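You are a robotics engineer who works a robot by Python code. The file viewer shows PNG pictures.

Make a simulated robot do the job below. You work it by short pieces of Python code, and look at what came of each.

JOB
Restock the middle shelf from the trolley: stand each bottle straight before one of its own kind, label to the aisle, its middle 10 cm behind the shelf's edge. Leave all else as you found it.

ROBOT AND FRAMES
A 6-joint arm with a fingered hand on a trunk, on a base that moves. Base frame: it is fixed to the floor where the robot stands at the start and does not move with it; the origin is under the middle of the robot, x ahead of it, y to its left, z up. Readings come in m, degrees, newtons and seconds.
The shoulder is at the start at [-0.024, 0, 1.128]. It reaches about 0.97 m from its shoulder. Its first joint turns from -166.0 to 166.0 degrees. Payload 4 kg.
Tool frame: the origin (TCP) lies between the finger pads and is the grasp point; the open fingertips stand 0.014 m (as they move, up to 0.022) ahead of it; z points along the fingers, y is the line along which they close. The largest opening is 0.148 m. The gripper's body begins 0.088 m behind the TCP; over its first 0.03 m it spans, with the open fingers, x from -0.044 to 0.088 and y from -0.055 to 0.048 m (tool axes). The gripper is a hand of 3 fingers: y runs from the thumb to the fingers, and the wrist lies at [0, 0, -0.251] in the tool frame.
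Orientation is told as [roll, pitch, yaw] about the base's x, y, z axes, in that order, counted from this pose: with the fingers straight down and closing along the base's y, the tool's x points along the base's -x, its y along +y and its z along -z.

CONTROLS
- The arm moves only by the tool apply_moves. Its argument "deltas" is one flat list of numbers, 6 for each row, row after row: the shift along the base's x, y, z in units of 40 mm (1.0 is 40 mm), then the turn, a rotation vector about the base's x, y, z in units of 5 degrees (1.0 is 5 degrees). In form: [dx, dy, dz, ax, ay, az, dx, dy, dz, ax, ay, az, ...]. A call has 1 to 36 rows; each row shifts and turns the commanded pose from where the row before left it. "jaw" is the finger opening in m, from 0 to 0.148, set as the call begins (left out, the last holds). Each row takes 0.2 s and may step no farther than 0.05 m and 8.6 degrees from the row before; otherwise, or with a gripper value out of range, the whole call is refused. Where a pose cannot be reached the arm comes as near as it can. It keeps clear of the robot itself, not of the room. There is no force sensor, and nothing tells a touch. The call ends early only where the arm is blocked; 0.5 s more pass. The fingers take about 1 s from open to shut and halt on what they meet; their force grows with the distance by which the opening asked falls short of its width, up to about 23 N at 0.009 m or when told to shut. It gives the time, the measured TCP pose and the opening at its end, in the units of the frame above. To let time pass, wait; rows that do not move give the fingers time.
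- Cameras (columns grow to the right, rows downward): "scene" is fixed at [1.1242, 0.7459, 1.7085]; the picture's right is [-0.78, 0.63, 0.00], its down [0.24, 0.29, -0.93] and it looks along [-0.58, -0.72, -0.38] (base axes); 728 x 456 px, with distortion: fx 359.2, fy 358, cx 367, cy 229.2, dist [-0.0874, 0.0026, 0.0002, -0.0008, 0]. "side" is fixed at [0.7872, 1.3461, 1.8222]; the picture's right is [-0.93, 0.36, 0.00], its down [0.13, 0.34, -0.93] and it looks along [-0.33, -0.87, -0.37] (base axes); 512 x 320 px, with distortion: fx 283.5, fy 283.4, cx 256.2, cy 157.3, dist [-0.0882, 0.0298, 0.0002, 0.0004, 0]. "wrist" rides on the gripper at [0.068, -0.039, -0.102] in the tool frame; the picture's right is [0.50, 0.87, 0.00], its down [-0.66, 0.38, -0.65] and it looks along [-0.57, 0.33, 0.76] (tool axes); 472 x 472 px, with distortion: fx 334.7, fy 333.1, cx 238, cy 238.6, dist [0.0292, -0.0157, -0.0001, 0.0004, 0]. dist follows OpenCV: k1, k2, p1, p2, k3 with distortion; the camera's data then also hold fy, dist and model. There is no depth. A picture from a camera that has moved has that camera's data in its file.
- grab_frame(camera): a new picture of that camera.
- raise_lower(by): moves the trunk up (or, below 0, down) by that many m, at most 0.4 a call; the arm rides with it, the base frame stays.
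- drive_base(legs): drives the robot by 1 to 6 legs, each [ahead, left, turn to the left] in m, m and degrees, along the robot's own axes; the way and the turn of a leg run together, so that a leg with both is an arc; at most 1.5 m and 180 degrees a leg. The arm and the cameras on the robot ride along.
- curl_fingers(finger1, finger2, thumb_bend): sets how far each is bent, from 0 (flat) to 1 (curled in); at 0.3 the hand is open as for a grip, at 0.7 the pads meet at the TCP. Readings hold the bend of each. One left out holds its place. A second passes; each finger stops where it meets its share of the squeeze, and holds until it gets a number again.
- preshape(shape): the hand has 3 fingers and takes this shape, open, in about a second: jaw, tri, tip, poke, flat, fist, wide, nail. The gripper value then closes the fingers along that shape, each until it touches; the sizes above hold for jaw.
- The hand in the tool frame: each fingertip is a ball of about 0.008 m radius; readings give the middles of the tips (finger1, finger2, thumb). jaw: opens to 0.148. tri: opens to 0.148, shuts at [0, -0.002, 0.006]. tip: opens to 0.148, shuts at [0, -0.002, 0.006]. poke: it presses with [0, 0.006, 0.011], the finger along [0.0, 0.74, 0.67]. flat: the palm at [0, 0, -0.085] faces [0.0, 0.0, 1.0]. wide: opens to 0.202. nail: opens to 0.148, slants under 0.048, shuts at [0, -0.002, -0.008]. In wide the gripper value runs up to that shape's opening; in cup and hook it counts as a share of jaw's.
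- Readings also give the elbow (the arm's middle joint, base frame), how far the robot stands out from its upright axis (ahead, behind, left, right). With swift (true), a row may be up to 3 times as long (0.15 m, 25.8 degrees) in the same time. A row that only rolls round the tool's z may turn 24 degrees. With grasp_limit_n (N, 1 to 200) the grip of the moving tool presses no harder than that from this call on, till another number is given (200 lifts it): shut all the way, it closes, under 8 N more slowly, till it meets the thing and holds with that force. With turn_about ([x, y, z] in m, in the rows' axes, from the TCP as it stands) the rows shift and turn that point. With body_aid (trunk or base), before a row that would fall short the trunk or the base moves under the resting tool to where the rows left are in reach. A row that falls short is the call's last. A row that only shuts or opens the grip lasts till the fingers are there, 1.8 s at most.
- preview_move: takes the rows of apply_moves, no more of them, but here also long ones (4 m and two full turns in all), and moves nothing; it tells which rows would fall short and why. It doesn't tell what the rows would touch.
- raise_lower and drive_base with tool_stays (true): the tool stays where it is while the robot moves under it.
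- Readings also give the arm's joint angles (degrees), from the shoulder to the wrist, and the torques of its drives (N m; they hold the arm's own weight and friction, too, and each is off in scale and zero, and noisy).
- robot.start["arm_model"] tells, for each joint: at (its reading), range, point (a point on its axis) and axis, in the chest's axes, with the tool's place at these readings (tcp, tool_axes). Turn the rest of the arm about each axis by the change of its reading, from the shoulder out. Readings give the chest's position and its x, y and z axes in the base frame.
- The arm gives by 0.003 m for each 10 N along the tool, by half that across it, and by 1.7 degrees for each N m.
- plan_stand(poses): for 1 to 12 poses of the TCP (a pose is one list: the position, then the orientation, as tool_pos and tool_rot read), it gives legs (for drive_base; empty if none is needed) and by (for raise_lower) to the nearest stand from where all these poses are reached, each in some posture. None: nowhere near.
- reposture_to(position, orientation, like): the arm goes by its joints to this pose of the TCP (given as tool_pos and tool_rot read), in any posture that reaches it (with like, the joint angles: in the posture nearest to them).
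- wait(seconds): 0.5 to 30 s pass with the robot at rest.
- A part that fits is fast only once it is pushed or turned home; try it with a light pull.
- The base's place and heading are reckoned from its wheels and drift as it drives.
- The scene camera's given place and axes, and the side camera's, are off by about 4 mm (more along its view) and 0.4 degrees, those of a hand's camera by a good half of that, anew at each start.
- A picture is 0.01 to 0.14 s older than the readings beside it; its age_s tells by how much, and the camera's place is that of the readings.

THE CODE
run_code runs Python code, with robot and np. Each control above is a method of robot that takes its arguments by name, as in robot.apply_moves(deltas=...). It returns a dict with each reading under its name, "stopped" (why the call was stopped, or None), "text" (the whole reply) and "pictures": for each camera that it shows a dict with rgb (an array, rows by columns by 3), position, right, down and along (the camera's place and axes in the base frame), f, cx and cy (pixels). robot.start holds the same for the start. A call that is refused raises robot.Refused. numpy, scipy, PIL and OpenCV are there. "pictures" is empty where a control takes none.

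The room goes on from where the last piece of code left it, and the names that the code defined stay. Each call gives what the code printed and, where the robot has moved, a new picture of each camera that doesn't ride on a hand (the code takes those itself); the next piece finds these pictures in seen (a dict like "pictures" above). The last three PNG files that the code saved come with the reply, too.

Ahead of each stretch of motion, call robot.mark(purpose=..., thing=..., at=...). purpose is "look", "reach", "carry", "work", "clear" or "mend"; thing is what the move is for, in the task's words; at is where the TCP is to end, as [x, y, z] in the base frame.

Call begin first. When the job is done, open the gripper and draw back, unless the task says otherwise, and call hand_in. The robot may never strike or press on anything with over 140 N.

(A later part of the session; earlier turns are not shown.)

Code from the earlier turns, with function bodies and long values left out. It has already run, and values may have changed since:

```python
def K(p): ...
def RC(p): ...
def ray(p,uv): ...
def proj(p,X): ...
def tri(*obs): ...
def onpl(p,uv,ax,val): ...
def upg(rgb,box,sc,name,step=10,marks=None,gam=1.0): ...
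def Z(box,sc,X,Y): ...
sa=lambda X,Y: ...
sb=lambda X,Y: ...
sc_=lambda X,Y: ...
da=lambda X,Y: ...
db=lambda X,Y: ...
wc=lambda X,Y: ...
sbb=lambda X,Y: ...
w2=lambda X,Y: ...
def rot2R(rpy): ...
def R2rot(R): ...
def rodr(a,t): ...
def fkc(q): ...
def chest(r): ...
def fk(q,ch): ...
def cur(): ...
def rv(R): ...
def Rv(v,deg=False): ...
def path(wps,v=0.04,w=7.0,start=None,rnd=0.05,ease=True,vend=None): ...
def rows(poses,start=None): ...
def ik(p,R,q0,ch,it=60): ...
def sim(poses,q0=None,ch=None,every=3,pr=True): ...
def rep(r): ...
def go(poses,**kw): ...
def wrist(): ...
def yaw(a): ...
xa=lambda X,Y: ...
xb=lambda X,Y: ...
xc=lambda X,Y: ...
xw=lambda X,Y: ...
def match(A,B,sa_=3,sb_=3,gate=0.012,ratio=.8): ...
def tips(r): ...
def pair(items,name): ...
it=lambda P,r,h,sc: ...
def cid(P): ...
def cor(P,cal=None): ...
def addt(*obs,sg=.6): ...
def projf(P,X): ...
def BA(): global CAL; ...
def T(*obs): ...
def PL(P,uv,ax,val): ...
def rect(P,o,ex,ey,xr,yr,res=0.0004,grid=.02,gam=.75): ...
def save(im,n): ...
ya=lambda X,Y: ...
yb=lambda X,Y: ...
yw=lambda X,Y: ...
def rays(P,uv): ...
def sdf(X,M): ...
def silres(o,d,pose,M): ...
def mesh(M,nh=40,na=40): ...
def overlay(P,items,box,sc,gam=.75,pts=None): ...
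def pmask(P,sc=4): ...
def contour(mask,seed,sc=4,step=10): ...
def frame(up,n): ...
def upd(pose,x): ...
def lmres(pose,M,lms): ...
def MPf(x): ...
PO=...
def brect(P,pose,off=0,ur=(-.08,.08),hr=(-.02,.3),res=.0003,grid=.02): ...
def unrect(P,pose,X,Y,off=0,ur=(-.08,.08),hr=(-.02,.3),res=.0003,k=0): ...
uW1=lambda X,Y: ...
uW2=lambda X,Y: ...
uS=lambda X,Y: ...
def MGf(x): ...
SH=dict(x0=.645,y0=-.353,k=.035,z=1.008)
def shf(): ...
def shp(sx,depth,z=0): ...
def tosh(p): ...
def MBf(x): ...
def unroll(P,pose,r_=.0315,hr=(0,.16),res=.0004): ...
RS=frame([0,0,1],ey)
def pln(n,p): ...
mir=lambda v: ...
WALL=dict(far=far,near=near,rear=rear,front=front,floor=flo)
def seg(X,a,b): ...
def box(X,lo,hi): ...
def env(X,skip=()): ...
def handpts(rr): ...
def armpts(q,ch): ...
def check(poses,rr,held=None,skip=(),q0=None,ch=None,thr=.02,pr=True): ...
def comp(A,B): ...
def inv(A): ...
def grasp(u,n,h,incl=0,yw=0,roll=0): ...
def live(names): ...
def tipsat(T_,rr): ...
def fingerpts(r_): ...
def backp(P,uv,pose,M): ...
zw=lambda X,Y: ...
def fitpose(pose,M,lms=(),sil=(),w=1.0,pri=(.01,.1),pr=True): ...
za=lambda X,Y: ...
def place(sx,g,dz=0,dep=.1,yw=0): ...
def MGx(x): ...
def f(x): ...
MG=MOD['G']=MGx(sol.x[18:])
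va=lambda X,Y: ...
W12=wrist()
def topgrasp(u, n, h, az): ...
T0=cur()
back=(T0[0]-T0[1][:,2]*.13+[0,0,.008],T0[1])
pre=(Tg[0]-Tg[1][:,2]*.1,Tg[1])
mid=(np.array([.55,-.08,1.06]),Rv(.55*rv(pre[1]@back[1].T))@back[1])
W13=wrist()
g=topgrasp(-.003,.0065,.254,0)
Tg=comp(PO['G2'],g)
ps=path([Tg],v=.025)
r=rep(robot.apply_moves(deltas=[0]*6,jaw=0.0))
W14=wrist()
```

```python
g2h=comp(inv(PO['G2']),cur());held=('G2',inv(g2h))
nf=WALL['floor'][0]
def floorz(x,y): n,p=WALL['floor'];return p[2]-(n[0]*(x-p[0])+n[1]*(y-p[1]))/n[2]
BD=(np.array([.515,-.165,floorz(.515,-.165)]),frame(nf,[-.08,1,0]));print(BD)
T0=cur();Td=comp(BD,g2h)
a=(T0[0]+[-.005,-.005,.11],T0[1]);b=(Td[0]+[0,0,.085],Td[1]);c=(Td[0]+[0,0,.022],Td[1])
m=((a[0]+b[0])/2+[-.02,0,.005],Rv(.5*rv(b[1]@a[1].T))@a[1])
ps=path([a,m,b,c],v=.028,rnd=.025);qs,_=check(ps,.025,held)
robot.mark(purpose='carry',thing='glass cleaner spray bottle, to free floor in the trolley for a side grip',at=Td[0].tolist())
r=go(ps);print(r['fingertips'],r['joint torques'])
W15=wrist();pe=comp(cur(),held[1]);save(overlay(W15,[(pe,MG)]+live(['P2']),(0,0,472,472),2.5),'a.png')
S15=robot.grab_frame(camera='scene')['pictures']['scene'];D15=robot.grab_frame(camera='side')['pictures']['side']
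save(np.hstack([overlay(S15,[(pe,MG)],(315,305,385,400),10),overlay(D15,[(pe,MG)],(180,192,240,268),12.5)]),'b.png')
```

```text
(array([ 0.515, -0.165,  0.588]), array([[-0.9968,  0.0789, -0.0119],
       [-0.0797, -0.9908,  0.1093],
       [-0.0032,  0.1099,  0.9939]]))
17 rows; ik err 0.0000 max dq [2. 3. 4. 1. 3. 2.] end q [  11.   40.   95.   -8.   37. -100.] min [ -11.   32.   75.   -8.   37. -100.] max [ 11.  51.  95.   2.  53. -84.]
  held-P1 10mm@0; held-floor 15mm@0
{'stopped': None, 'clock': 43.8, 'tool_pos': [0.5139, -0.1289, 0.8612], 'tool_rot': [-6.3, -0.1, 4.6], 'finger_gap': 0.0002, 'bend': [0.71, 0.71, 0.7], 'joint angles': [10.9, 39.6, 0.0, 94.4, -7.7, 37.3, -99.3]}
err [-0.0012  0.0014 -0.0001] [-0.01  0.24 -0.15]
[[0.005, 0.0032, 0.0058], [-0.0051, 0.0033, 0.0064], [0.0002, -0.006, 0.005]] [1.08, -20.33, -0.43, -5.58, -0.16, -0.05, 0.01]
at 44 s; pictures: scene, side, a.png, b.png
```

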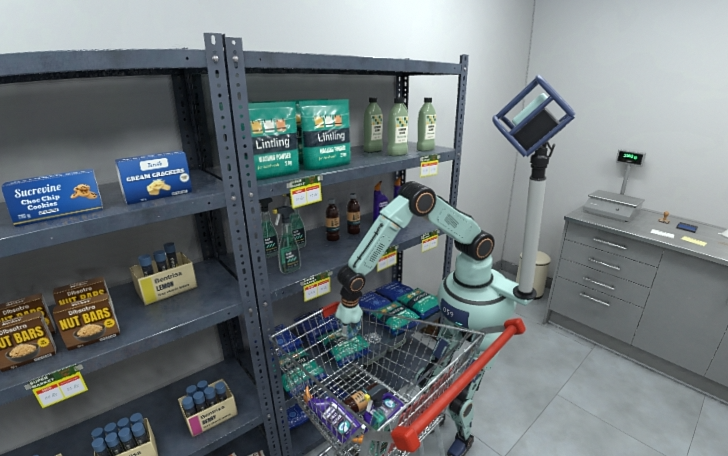

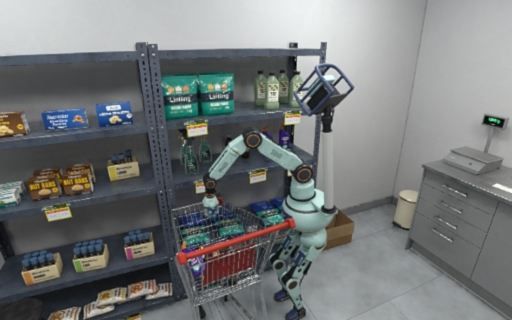

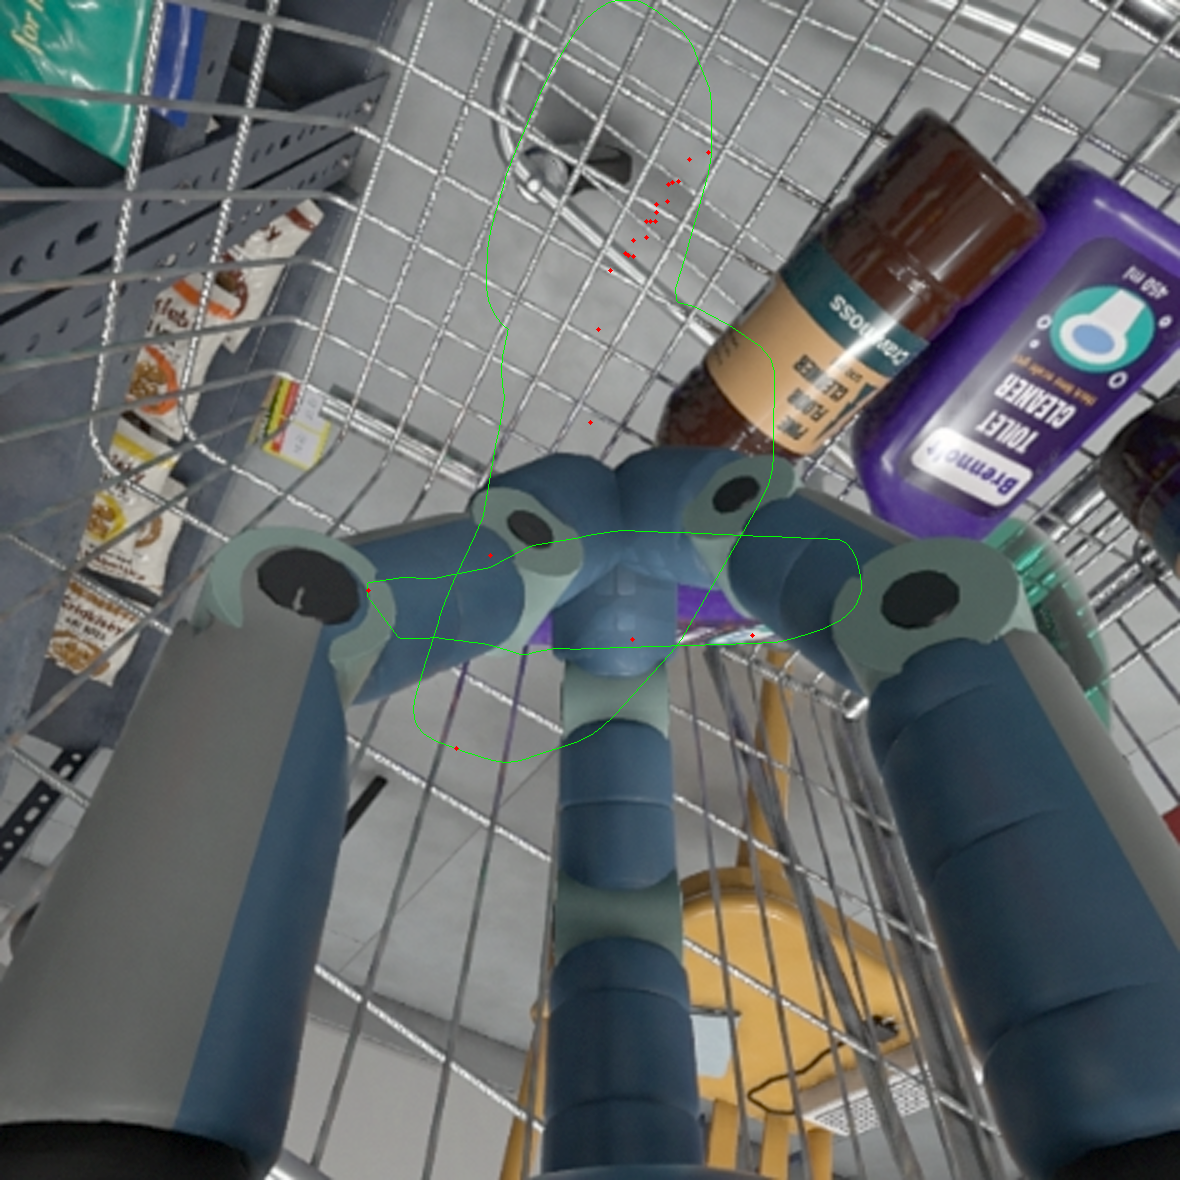

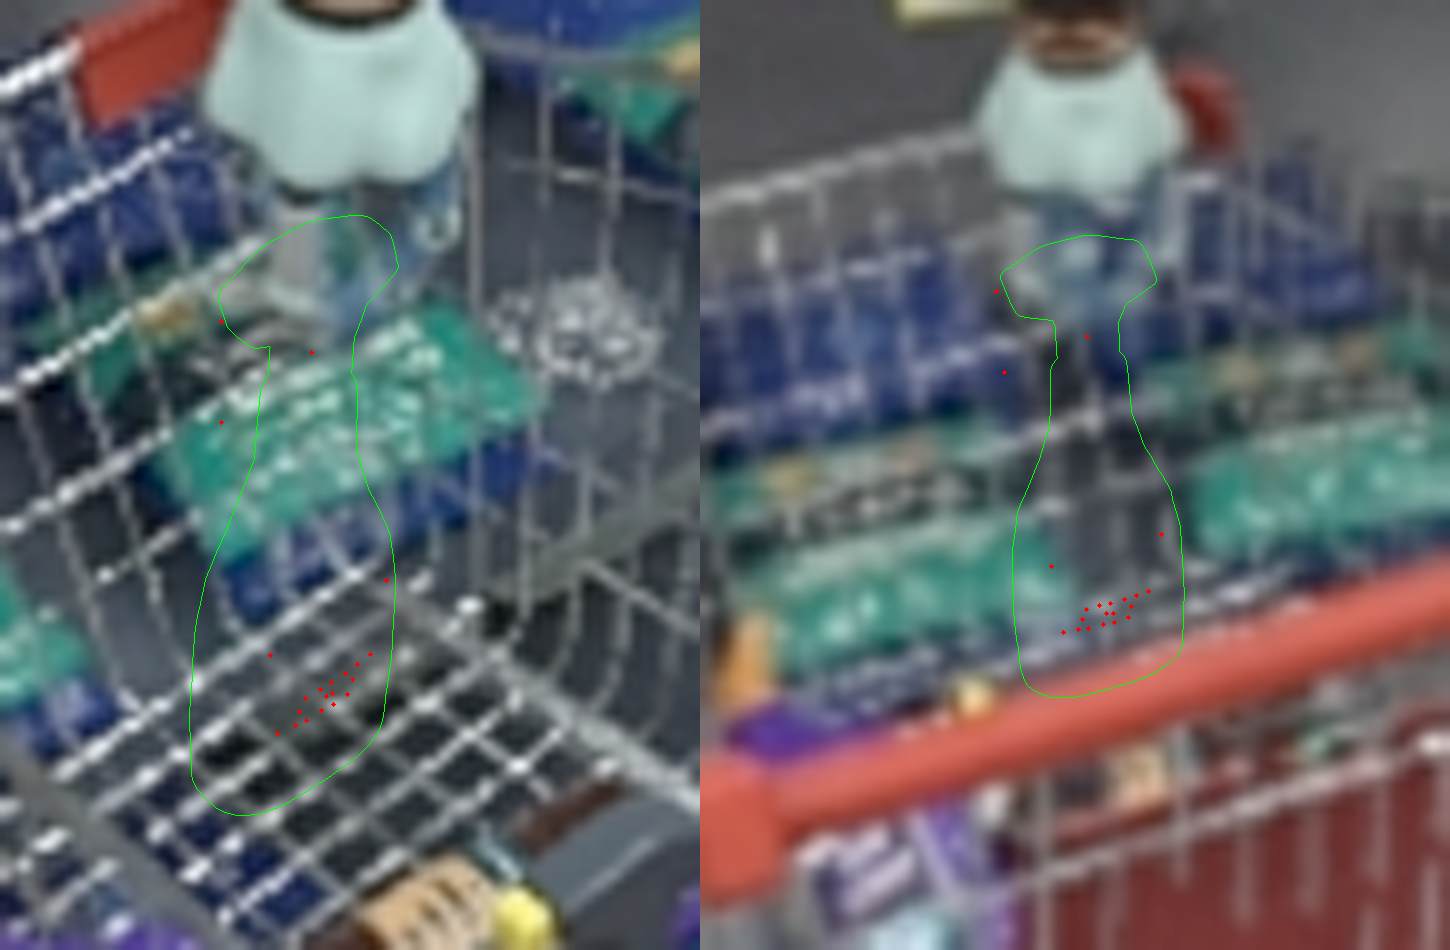

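```python
g=topgrasp(0,0,.216,0);Tg=comp(PO['G2'],g);pre=(Tg[0]-Tg[1][:,2]*.105,Tg[1])
T0=cur();m=((T0[0]+pre[0])/2+[0,0,.03],Rv(.5*rv(pre[1]@T0[1].T))@T0[1])
ps=path([m,pre]);qs,_=check(ps,.06)
robot.mark(purpose='mend',thing='glass cleaner spray bottle still standing in the trolley',at=Tg[0].tolist())
r=go(ps,jaw=.11)
W16=wrist();save(overlay(W16,live(['G2','B2','P1','P2']),(0,0,472,472),2.5),'a.png')
S16=robot.grab_frame(camera='scene')['pictures']['scene'];save(overlay(S16,live(['G2']),(330,356,430,456),9),'b.png')
```

```text
8 rows; ik err 0.0001 max dq [3. 2. 4. 2. 3. 2.] end q [-10.  45.  77.   2.  50. -85.] min [-10.  38.  77.  -7.  38. -98.] max [  9.  45.  94.   2.  50. -85.]
  
{'stopped': None, 'clock': 45.8, 'tool_pos': [0.5774, 0.116, 0.8821], 'tool_rot': [2.7, 0.3, 2.8], 'finger_gap': 0.1091, 'bend': [0.41, 0.4, 0.41], 'joint angles': [-9.9, 45.5, 0.0, 76.7, 2.0, 50.5, -84.2]}
err [-0.0006 -0.0009 -0.0019] [-0.4   0.1   0.05]
at 46 s; pictures: scene, side, a.png, b.png
```

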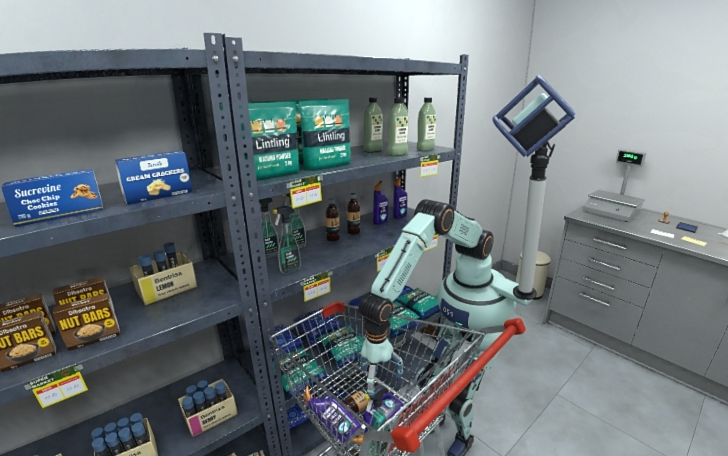

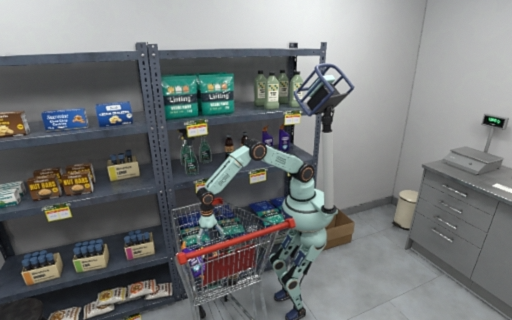

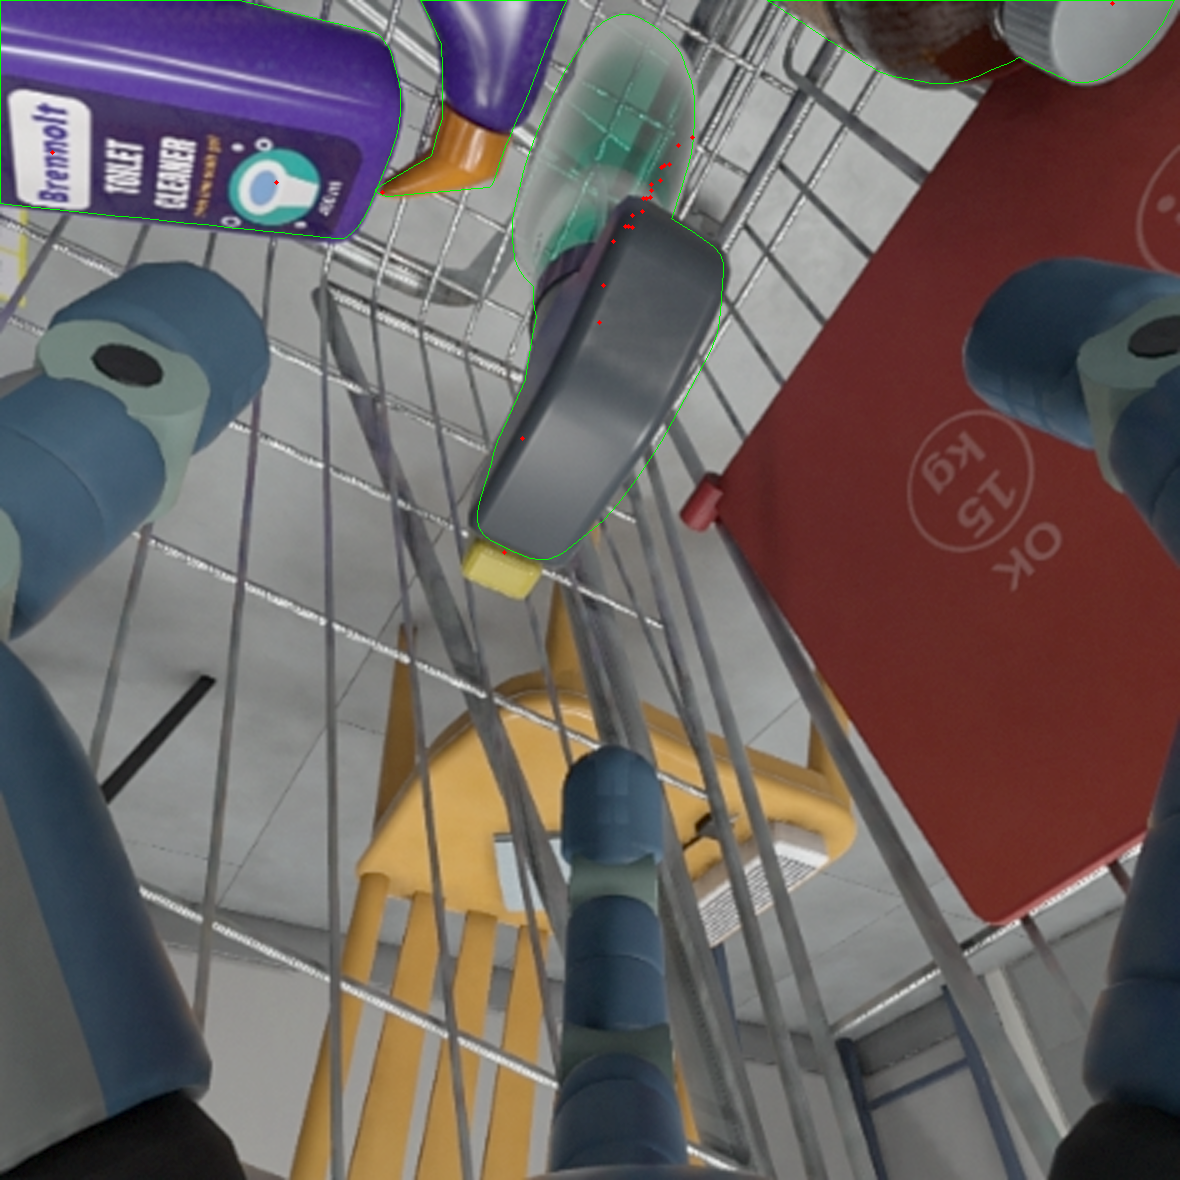

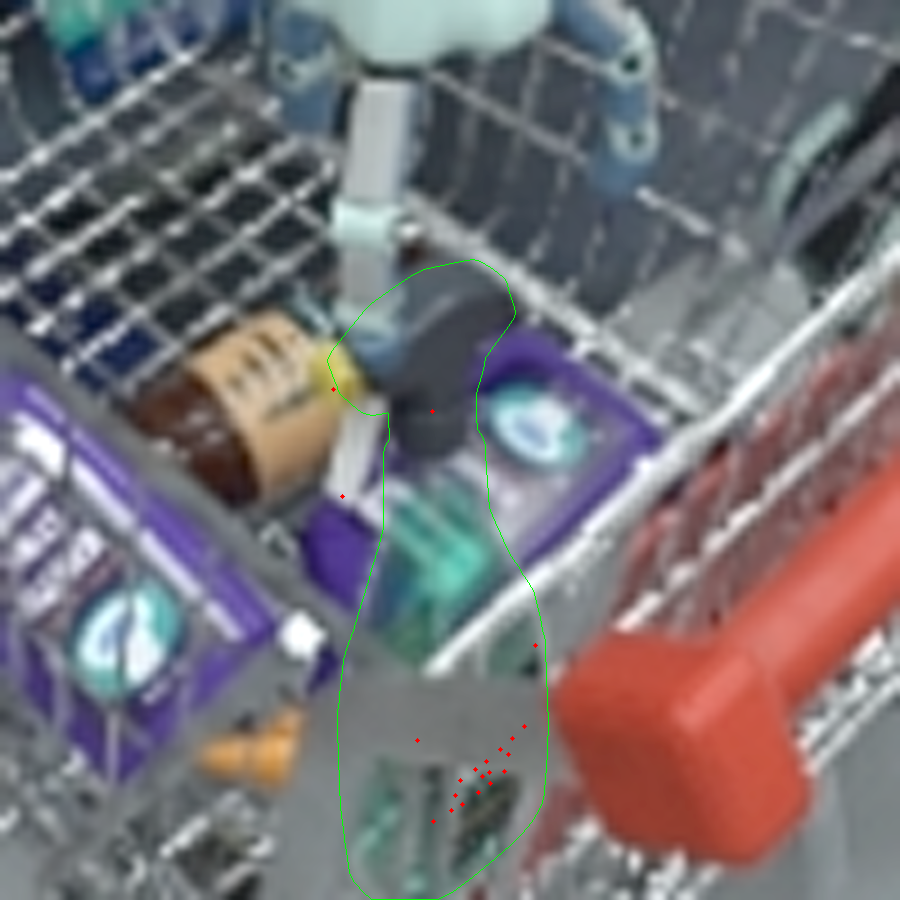

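```python
g=topgrasp(0,0,.218,0);Tg=comp(PO['G2'],g)
ps=path([Tg],v=.025);qs,_=check(ps,.062)
r=go(ps)
r=rep(robot.curl_fingers(finger1=.75,finger2=.75,thumb_bend=.75));print(r['fingertips'],r['joint torques'])
W17=wrist();T17=cur()
robot.mark(purpose='carry',thing='glass cleaner spray bottle, to free floor in the trolley for a side grip',at=[.515,-.14,.805])
r=go(path([(T17[0]+[0,0,.025],T17[1])],v=.012));print(r['fingertips'],r['joint torques'])
W18=wrist();pe=comp(cur(),comp(inv(T17),PO['G2']))
save(np.hstack([overlay(W17,live(['G2']),(0,0,472,472),1.7),overlay(W18,[(pe,MG)],(0,0,472,472),1.7)]),'a.png')
```

```text
6 rows; ik err 0.0001 max dq [0. 2. 1. 0. 2. 0.] end q [-10.  56.  75.   3.  42. -85.] min [-10.  46.  75.   2.  42. -85.] max [-10.  56.  77.   3.  49. -84.]
  f1-G2 13mm@5
{'stopped': None, 'clock': 47.3, 'tool_pos': [0.5769, 0.1225, 0.7819], 'tool_rot': [3.4, 0.2, 2.8], 'finger_gap': 0.1091, 'bend': [0.41, 0.4, 0.41], 'joint angles': [-10.0, 55.9, 0.0, 74.3, 3.0, 42.2, -85.0]}
err [-0.0005  0.      0.0007] [0.3  0.03 0.05]
{'stopped': None, 'clock': 48.5, 'tool_pos': [0.577, 0.1222, 0.7824], 'tool_rot': [3.3, 0.2, 2.8], 'finger_gap': 0.0203, 'bend': [0.61, 0.6, 0.67], 'joint angles': [-10.1, 55.9, 0.0, 74.4, 2.8, 42.2, -84.9]}
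[[0.0203, 0.0125, 0.0058], [-0.0216, 0.0135, 0.0068], [0.0007, -0.0164, 0.0074]] [-1.48, -23.04, -0.35, -5.71, 0.34, 0.05, 0.12]
{'stopped': None, 'clock': 49.6, 'tool_pos': [0.5787, 0.1227, 0.8074], 'tool_rot': [3.6, 0.2, 2.8], 'finger_gap': 0.0164, 'bend': [0.62, 0.59, 0.69], 'joint angles': [-10.0, 53.2, 0.0, 75.1, 3.2, 44.1, -85.2]}
err [0.0017 0.0005 0.    ] [ 0.3   0.01 -0.  ]
[[0.0195, 0.0131, 0.0077], [-0.022, 0.0135, 0.0088], [0.0002, -0.0127, 0.0081]] [-0.28, -26.23, -0.26, -7.67, 0.23, 0.12, 0.05]
at 50 s; pictures: scene, side, a.png
```

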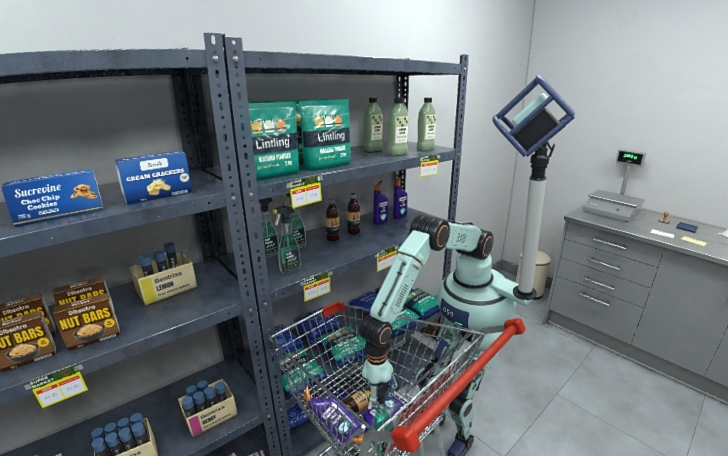

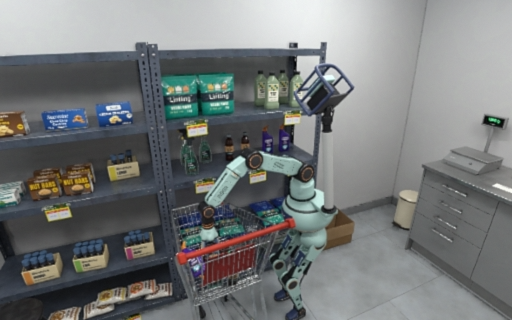

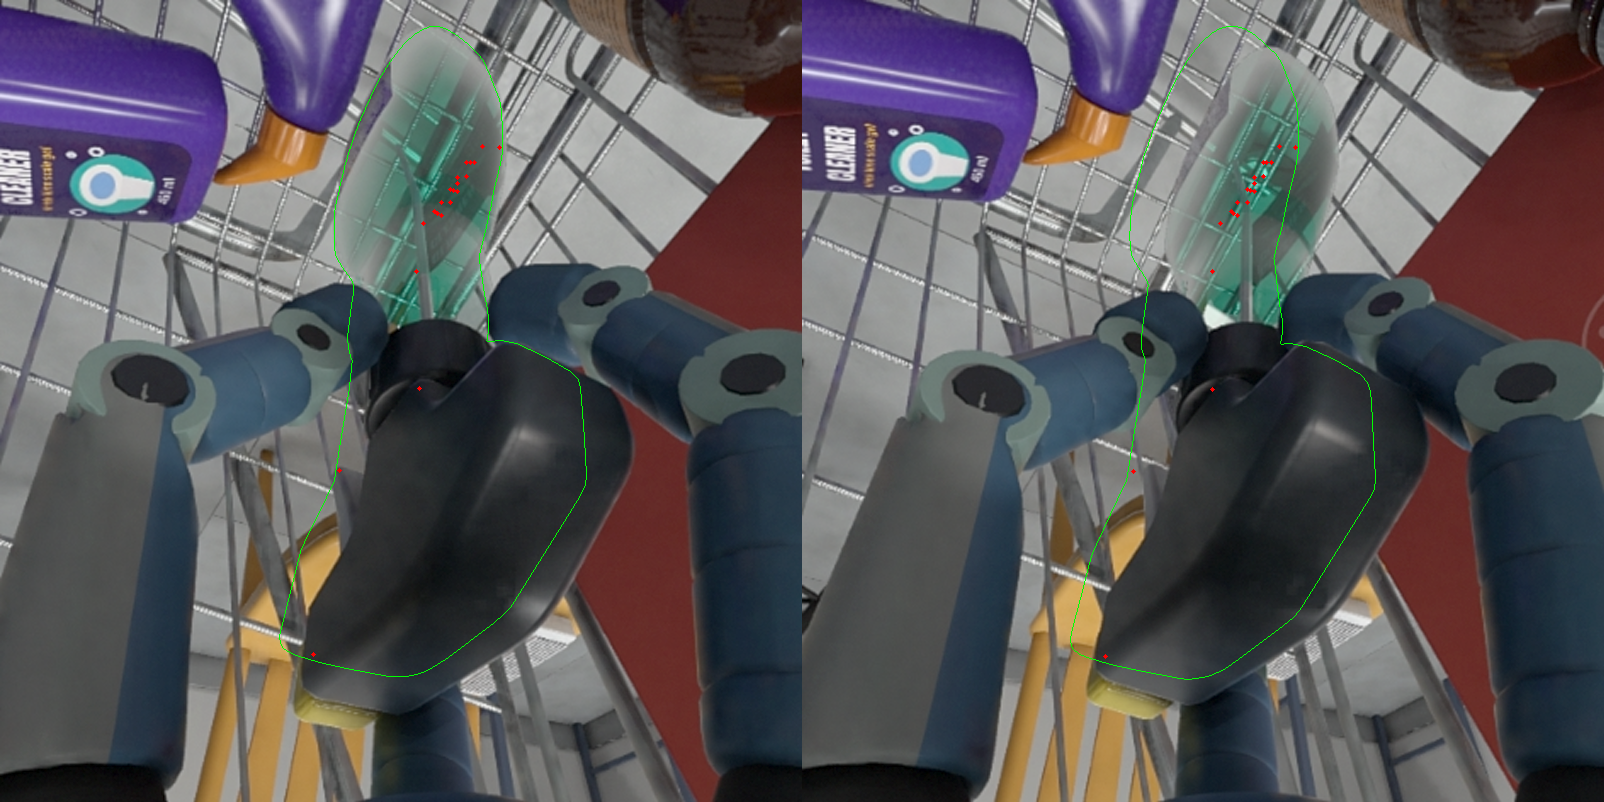

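```python
zz=lambda X,Y:Z((0,0),1.7,X-802,Y)
cs=[zz(*p) for p in((1265,46),(1232,65),(1200,130),(1175,200),(1167,250),(1185,290),(1310,65),(1332,115),(1337,175),(1322,235),(1290,285))]
MG['L']['col']=[0,0,.23];MG['L']['noz2']=[-.047,0,.267]
p18=fitpose(pe,MG,[('noz2',W18,zz(1130,700))],[(W18,cs,1),(W18,[zz(*p) for p in((1240,322),(1200,345),(1280,335),(1178,410))],1)],pri=(.003,.1));print(p18,comp(inv(p18),cur()))
save(overlay(W18,[(p18,MG)],(0,0,472,472),2),'c.png')
g2h=comp(inv(p18),cur());held=('G2',inv(g2h))
T0=cur();Td=comp(BD,g2h);print(Td[0],R2rot(Td[1]))
a=(T0[0]+[-.008,-.008,.085],T0[1]);b=(Td[0]+[0,0,.085],Td[1]);c=(Td[0]+[0,0,.022],Td[1])
m=((a[0]+b[0])/2+[-.02,0,.005],Rv(.5*rv(b[1]@a[1].T))@a[1])
ps=path([a,m,b,c],v=.025,rnd=.025);qs,_=check(ps,.025,held)
r=go(ps);print(r['fingertips'],r['joint torques'])
W19=wrist();pe=comp(cur(),held[1]);save(overlay(W19,[(pe,MG)]+live(['P2']),(0,0,472,472),2.5),'a.png')
S19=robot.grab_frame(camera='scene')['pictures']['scene'];D19=robot.grab_frame(camera='side')['pictures']['side']
save(np.hstack([overlay(S19,[(pe,MG)],(315,305,385,400),10),overlay(D19,[(pe,MG)],(180,192,240,268),12.5)]),'b.png')
```

```text
shift [-0.0053  0.0198  0.0022] turn [2.3 1.8 0.8] rms 4.99
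(array([0.5725, 0.1557, 0.5907]), array([[-0.9975,  0.0589,  0.0384],
       [-0.0625, -0.9931, -0.0993],
       [ 0.0323, -0.1015,  0.9943]])) (array([0.0028, 0.0111, 0.219 ]), array([[ 0.9995, -0.0119, -0.0296],
       [-0.0107, -0.9992,  0.0388],
       [-0.03  , -0.0384, -0.9988]]))
[ 0.5104 -0.1523  0.8068] [-8.5167 -1.96    4.1524]
18 rows; ik err 0.0000 max dq [2. 3. 3. 1. 3. 1.] end q [ 12.  42.  96. -12.  30. -96.] min [-10.  35.  76. -12.  30. -98.] max [ 13.  52.  97.   3.  49. -85.]
  held-floor 20mm@17
{'stopped': None, 'clock': 53.7, 'tool_pos': [0.5109, -0.1529, 0.8297], 'tool_rot': [-8.1, -2.1, 4.0], 'finger_gap': 0.0154, 'bend': [0.62, 0.59, 0.7], 'joint angles': [12.6, 42.3, 0.0, 96.4, -11.4, 30.2, -96.7]}
err [ 0.0005 -0.0006  0.0009] [ 0.43 -0.11 -0.14]
[[0.0195, 0.0131, 0.0077], [-0.0221, 0.015, 0.0102], [-0.0001, -0.0119, 0.0074]] [1.11, -24.33, -0.49, -6.1, -0.25, -0.16, 0.12]
at 54 s; pictures: scene, side, c.png, a.png, b.png
```

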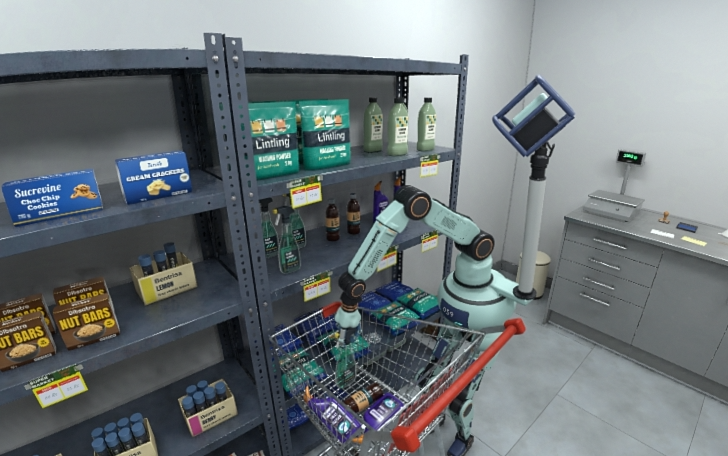

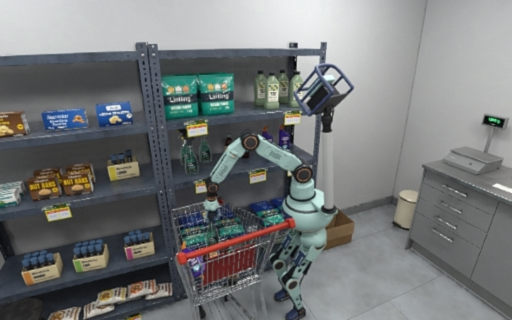

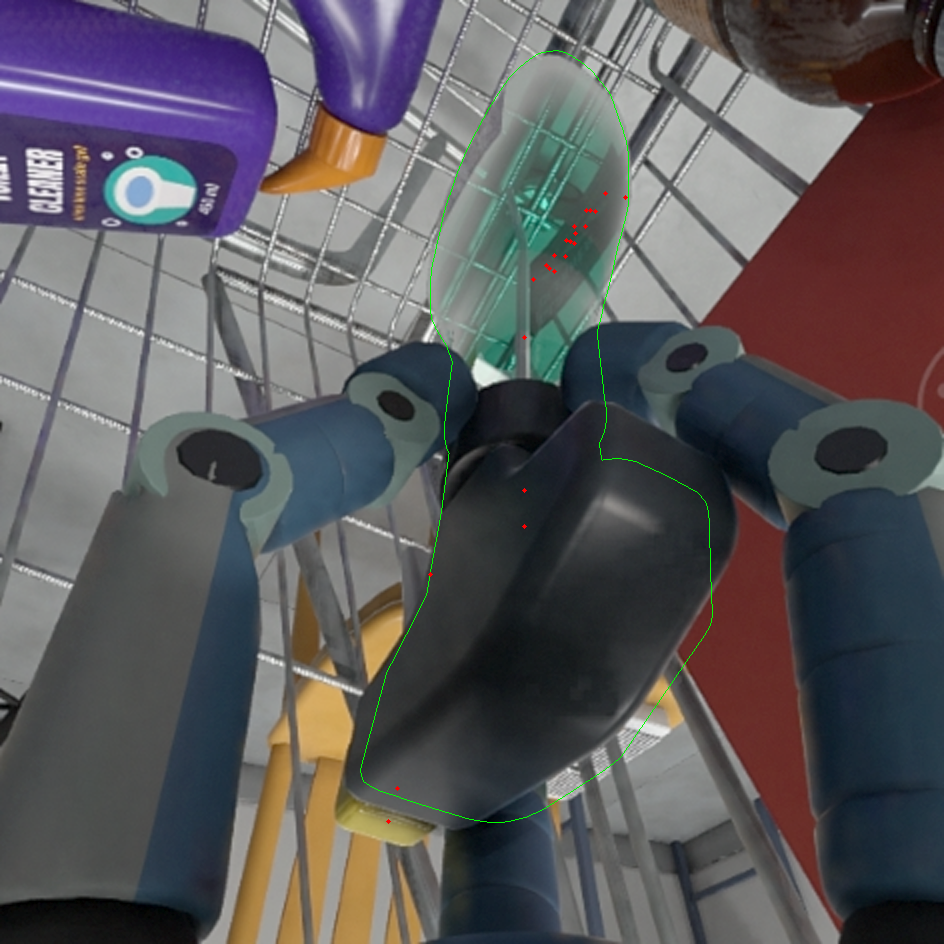

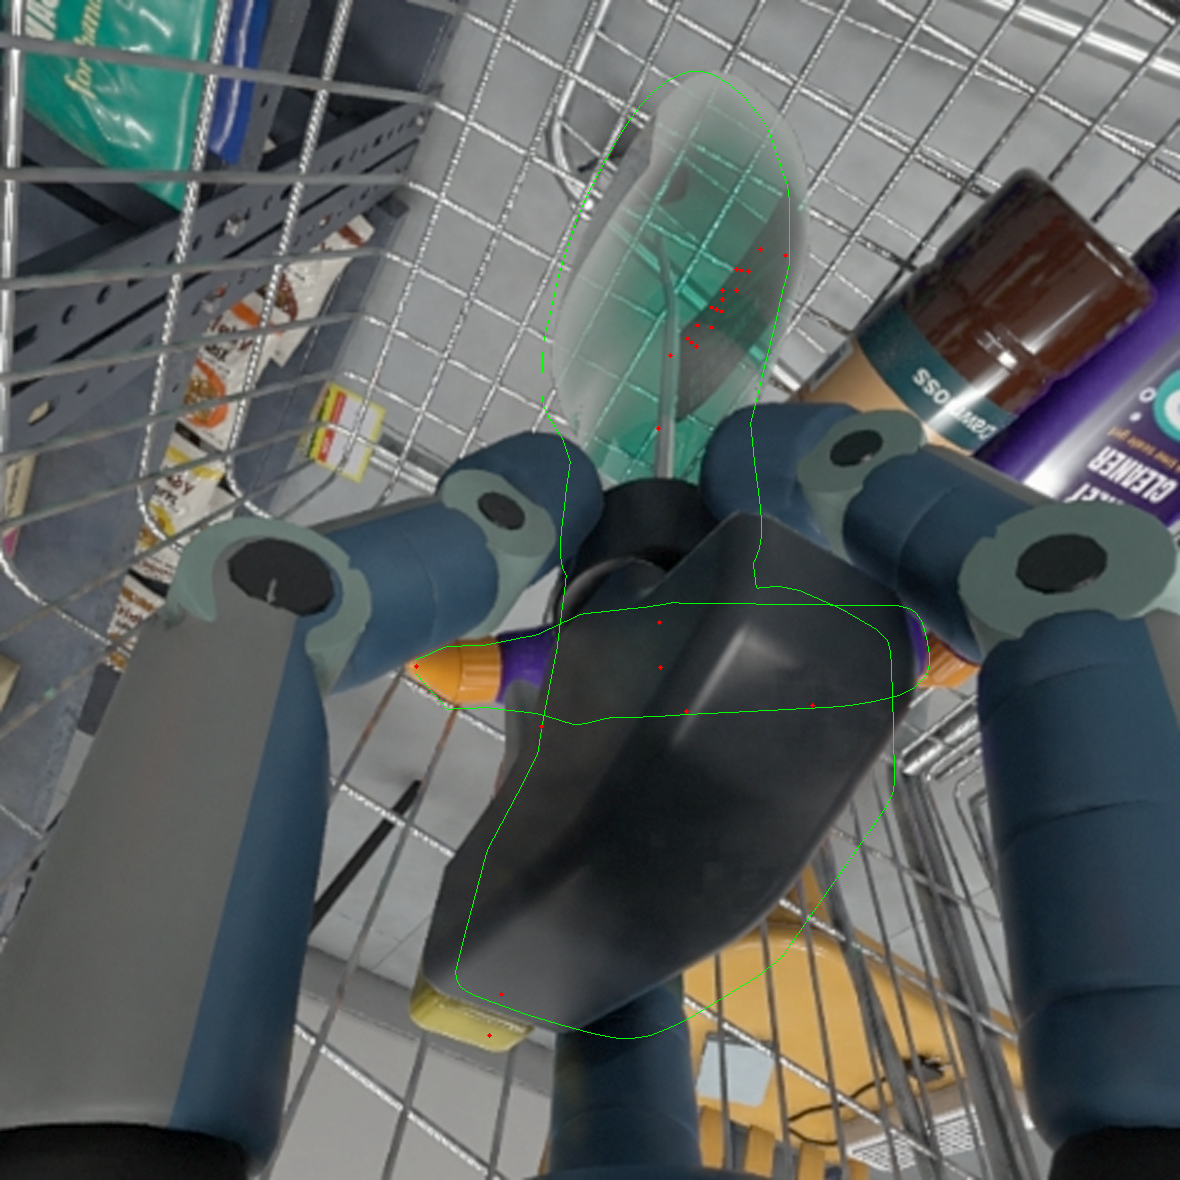

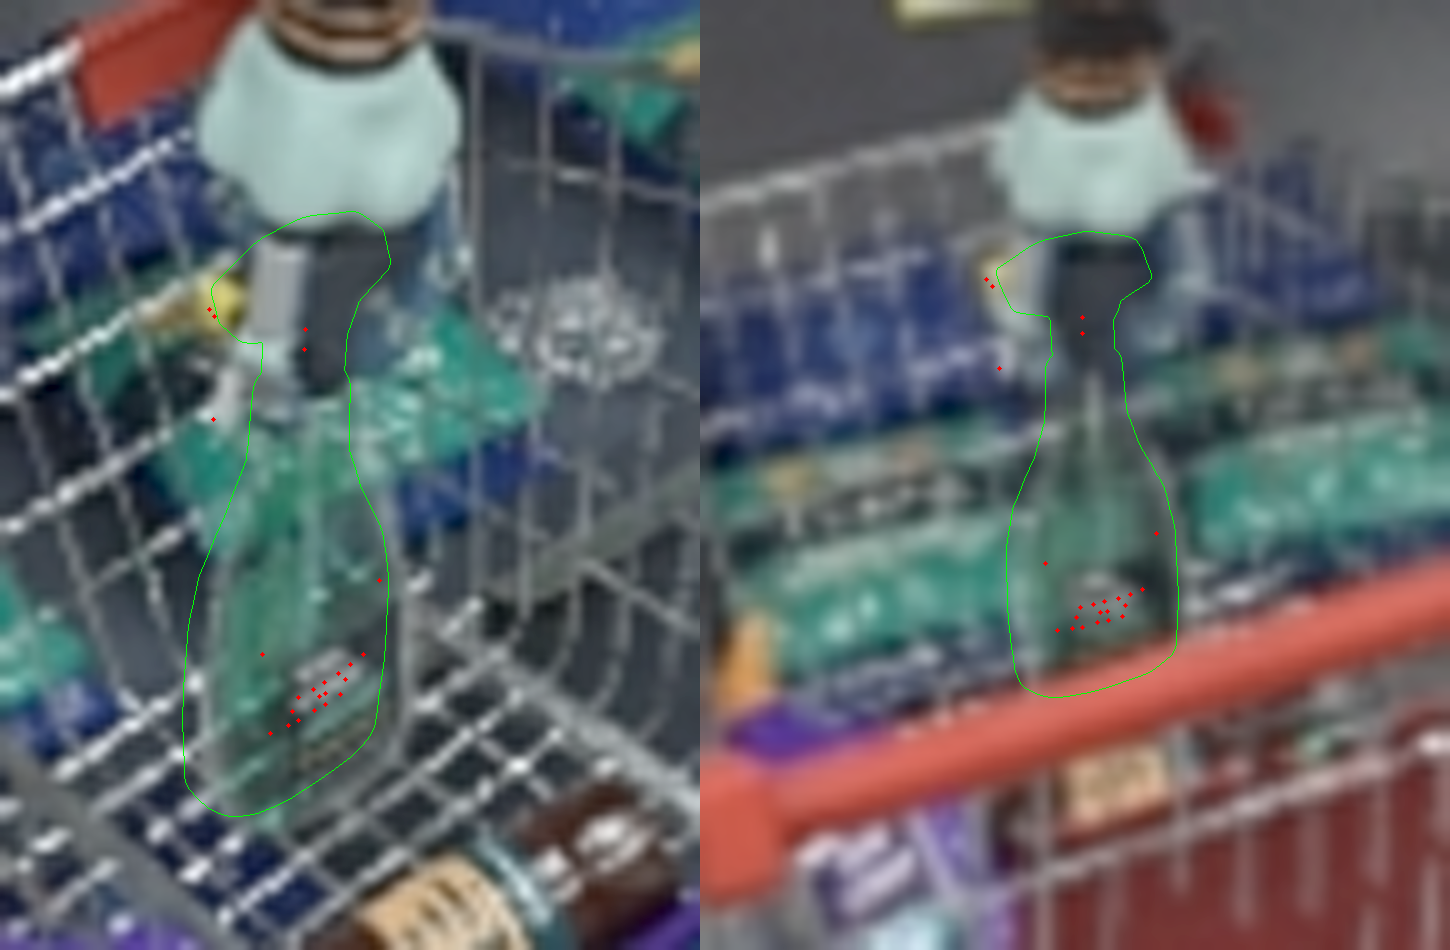

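```python
zs=lambda X,Y:Z((315,305),10,X,Y);zd=lambda X,Y:Z((180,192),12.5,X-700,Y)
sil=[(W19,[zw(*p) for p in((712,72),(670,92),(622,150),(580,235),(556,310),(553,360),(575,425),(765,92),(798,145),(808,215),(797,300),(770,370))],1),
(S19,[zs(*p) for p in((250,470),(222,550),(203,640),(201,730),(213,800),(260,828),(330,810),(395,760),(406,680),(403,590),(388,520),(360,460))],1)]
lms=[('noz2',W19,zw(470,1025)),('noz',S19,zs(220,298)),('s2',S19,zs(343,712)),('trig',S19,zs(222,420))]
p19=fitpose(pe,MG,lms,sil,pri=(.01,.1));print(p19);g2h=comp(inv(p19),cur());print(g2h,np.array(r['fingertips'])@g2h[1].T+g2h[0])
print('lean to floor normal',np.degrees(np.cross(p19[1][:,2],nf)),'height',(p19[0]-WALL['floor'][1])@nf)
save(np.hstack([overlay(W19,[(p19,MG)],(150,0,400,472),2),overlay(S19,[(p19,MG)],(315,305,385,400),10)[:944],overlay(D19,[(p19,MG)],(180,192,240,268),12.5)[:944]]),'b.png')
```

```text
shift [-0.005  0.006 -0.003] turn [ 2.6 -0.1 -0.6] rms 2.30
(array([ 0.5109, -0.158 ,  0.6078]), array([[-0.9978,  0.065 , -0.0141],
       [-0.0657, -0.9962,  0.0568],
       [-0.0103,  0.0576,  0.9983]]))
(array([-0.0027,  0.0077,  0.2218]), array([[ 0.9996,  0.0003, -0.0266],
       [ 0.0025, -0.9965,  0.0835],
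       [-0.0265, -0.0835, -0.9962]])) [[ 0.0166 -0.0047  0.2125]
 [-0.025  -0.0065  0.211 ]
 [-0.003   0.0202  0.2154]]
lean to floor normal [-3.0187  0.1203 -0.0495] height 0.020509918065935325
at 54 s; pictures: b.png
```

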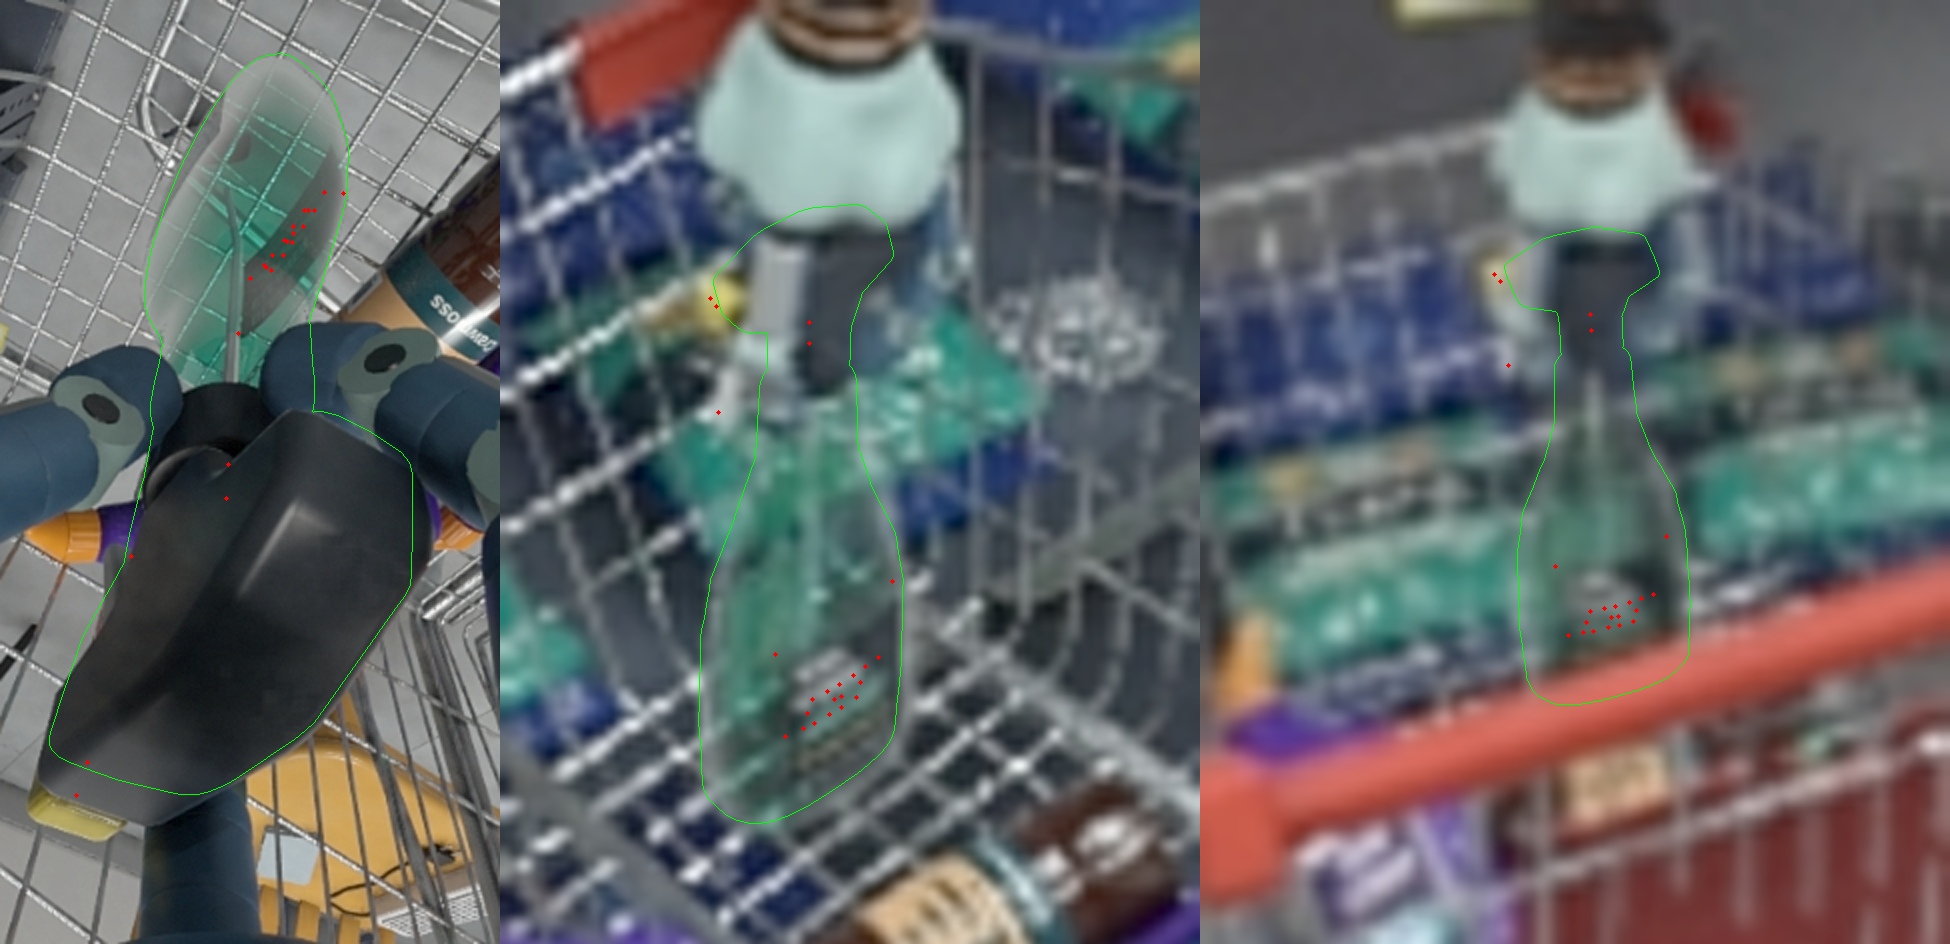

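```python
held=('G2',inv(g2h))
BD=(np.array([.511,-.158,floorz(.511,-.158)-.001]),frame(nf,-p19[1][:,1]))
Td=comp(BD,g2h);ps=path([(Td[0]+[0,-.002,.005],Td[1]),(Td[0]+[0,.001,0],Td[1])],v=.008,rnd=.004)
r=go(ps);print(r['fingertips'],r['joint torques'])
W20=wrist();pe=comp(cur(),held[1]);S20=robot.grab_frame(camera='scene')['pictures']['scene']
save(np.hstack([overlay(W20,[(BD,MG)],(150,0,400,472),2),overlay(S20,[(BD,MG)],(315,305,385,400),10)[:944]]),'b.png')
```

```text
{'stopped': None, 'clock': 55.1, 'tool_pos': [0.5106, -0.1394, 0.8095], 'tool_rot': [-11.7, -1.9, 4.3], 'finger_gap': 0.0146, 'bend': [0.62, 0.59, 0.7], 'joint angles': [9.6, 44.3, 0.0, 96.9, -20.6, 28.3, -85.6]}
err [-0.0009  0.0008  0.002 ] [-0.58 -0.18  0.22]
[[0.0195, 0.0116, 0.0084], [-0.0237, 0.0148, 0.0087], [-0.0003, -0.0106, 0.0068]] [0.56, -18.82, -0.52, -4.47, 0.05, -0.06, 0.03]
at 55 s; pictures: scene, side, b.png
```

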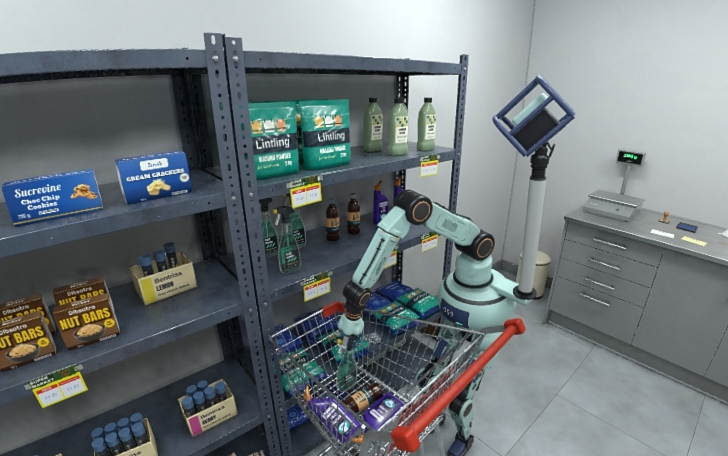

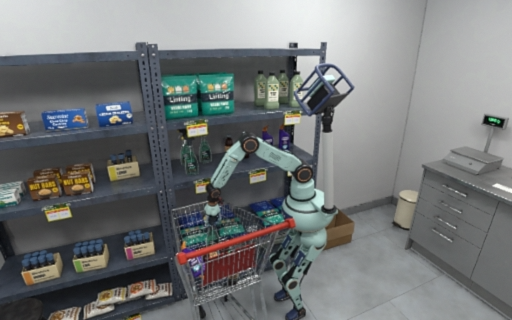

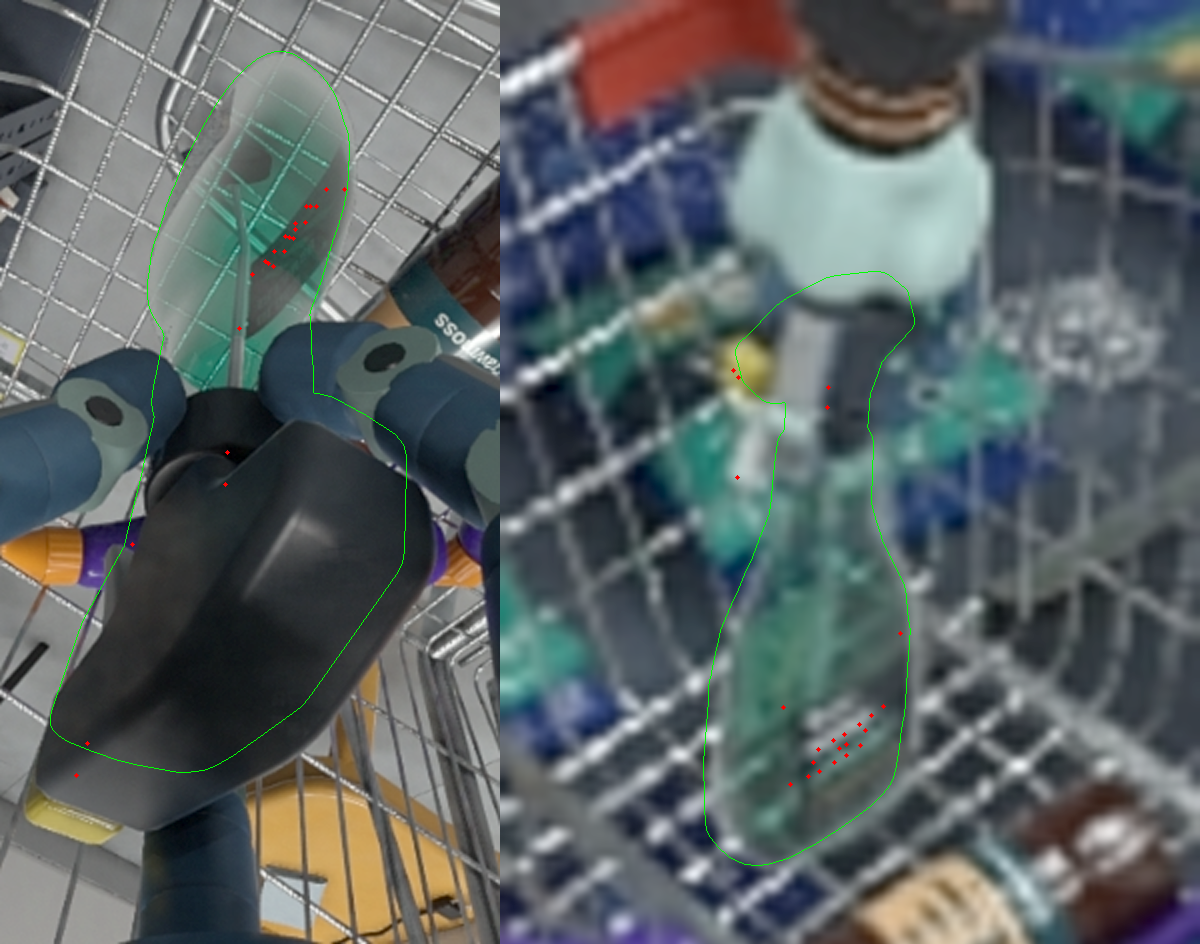

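```python
robot.mark(purpose='clear',thing='glass cleaner spray bottle, set down in the trolley',at=[.51,-.12,.90])
r=rep(robot.curl_fingers(finger1=.54,finger2=.53,thumb_bend=.58));print(r['fingertips'],r['joint torques'])
W21=wrist();S21=robot.grab_frame(camera='scene')['pictures']['scene']
save(np.hstack([overlay(W21,[(BD,MG)],(100,0,420,472),2),overlay(S21,[(BD,MG)],(315,305,385,400),10)[:944]]),'b.png')
```

```text
{'stopped': None, 'clock': 56.3, 'tool_pos': [0.509, -0.1401, 0.8066], 'tool_rot': [-11.7, -1.9, 4.3], 'finger_gap': 0.0459, 'bend': [0.54, 0.53, 0.56], 'joint angles': [9.6, 44.7, 0.0, 96.9, -20.9, 28.1, -85.4]}
[[0.0321, 0.019, 0.006], [-0.0337, 0.02, 0.0063], [0.0004, -0.0334, 0.0057]] [0.59, -21.31, -0.41, -4.75, -0.14, 0.03, 0.07]
at 56 s; pictures: scene, side, b.png
```

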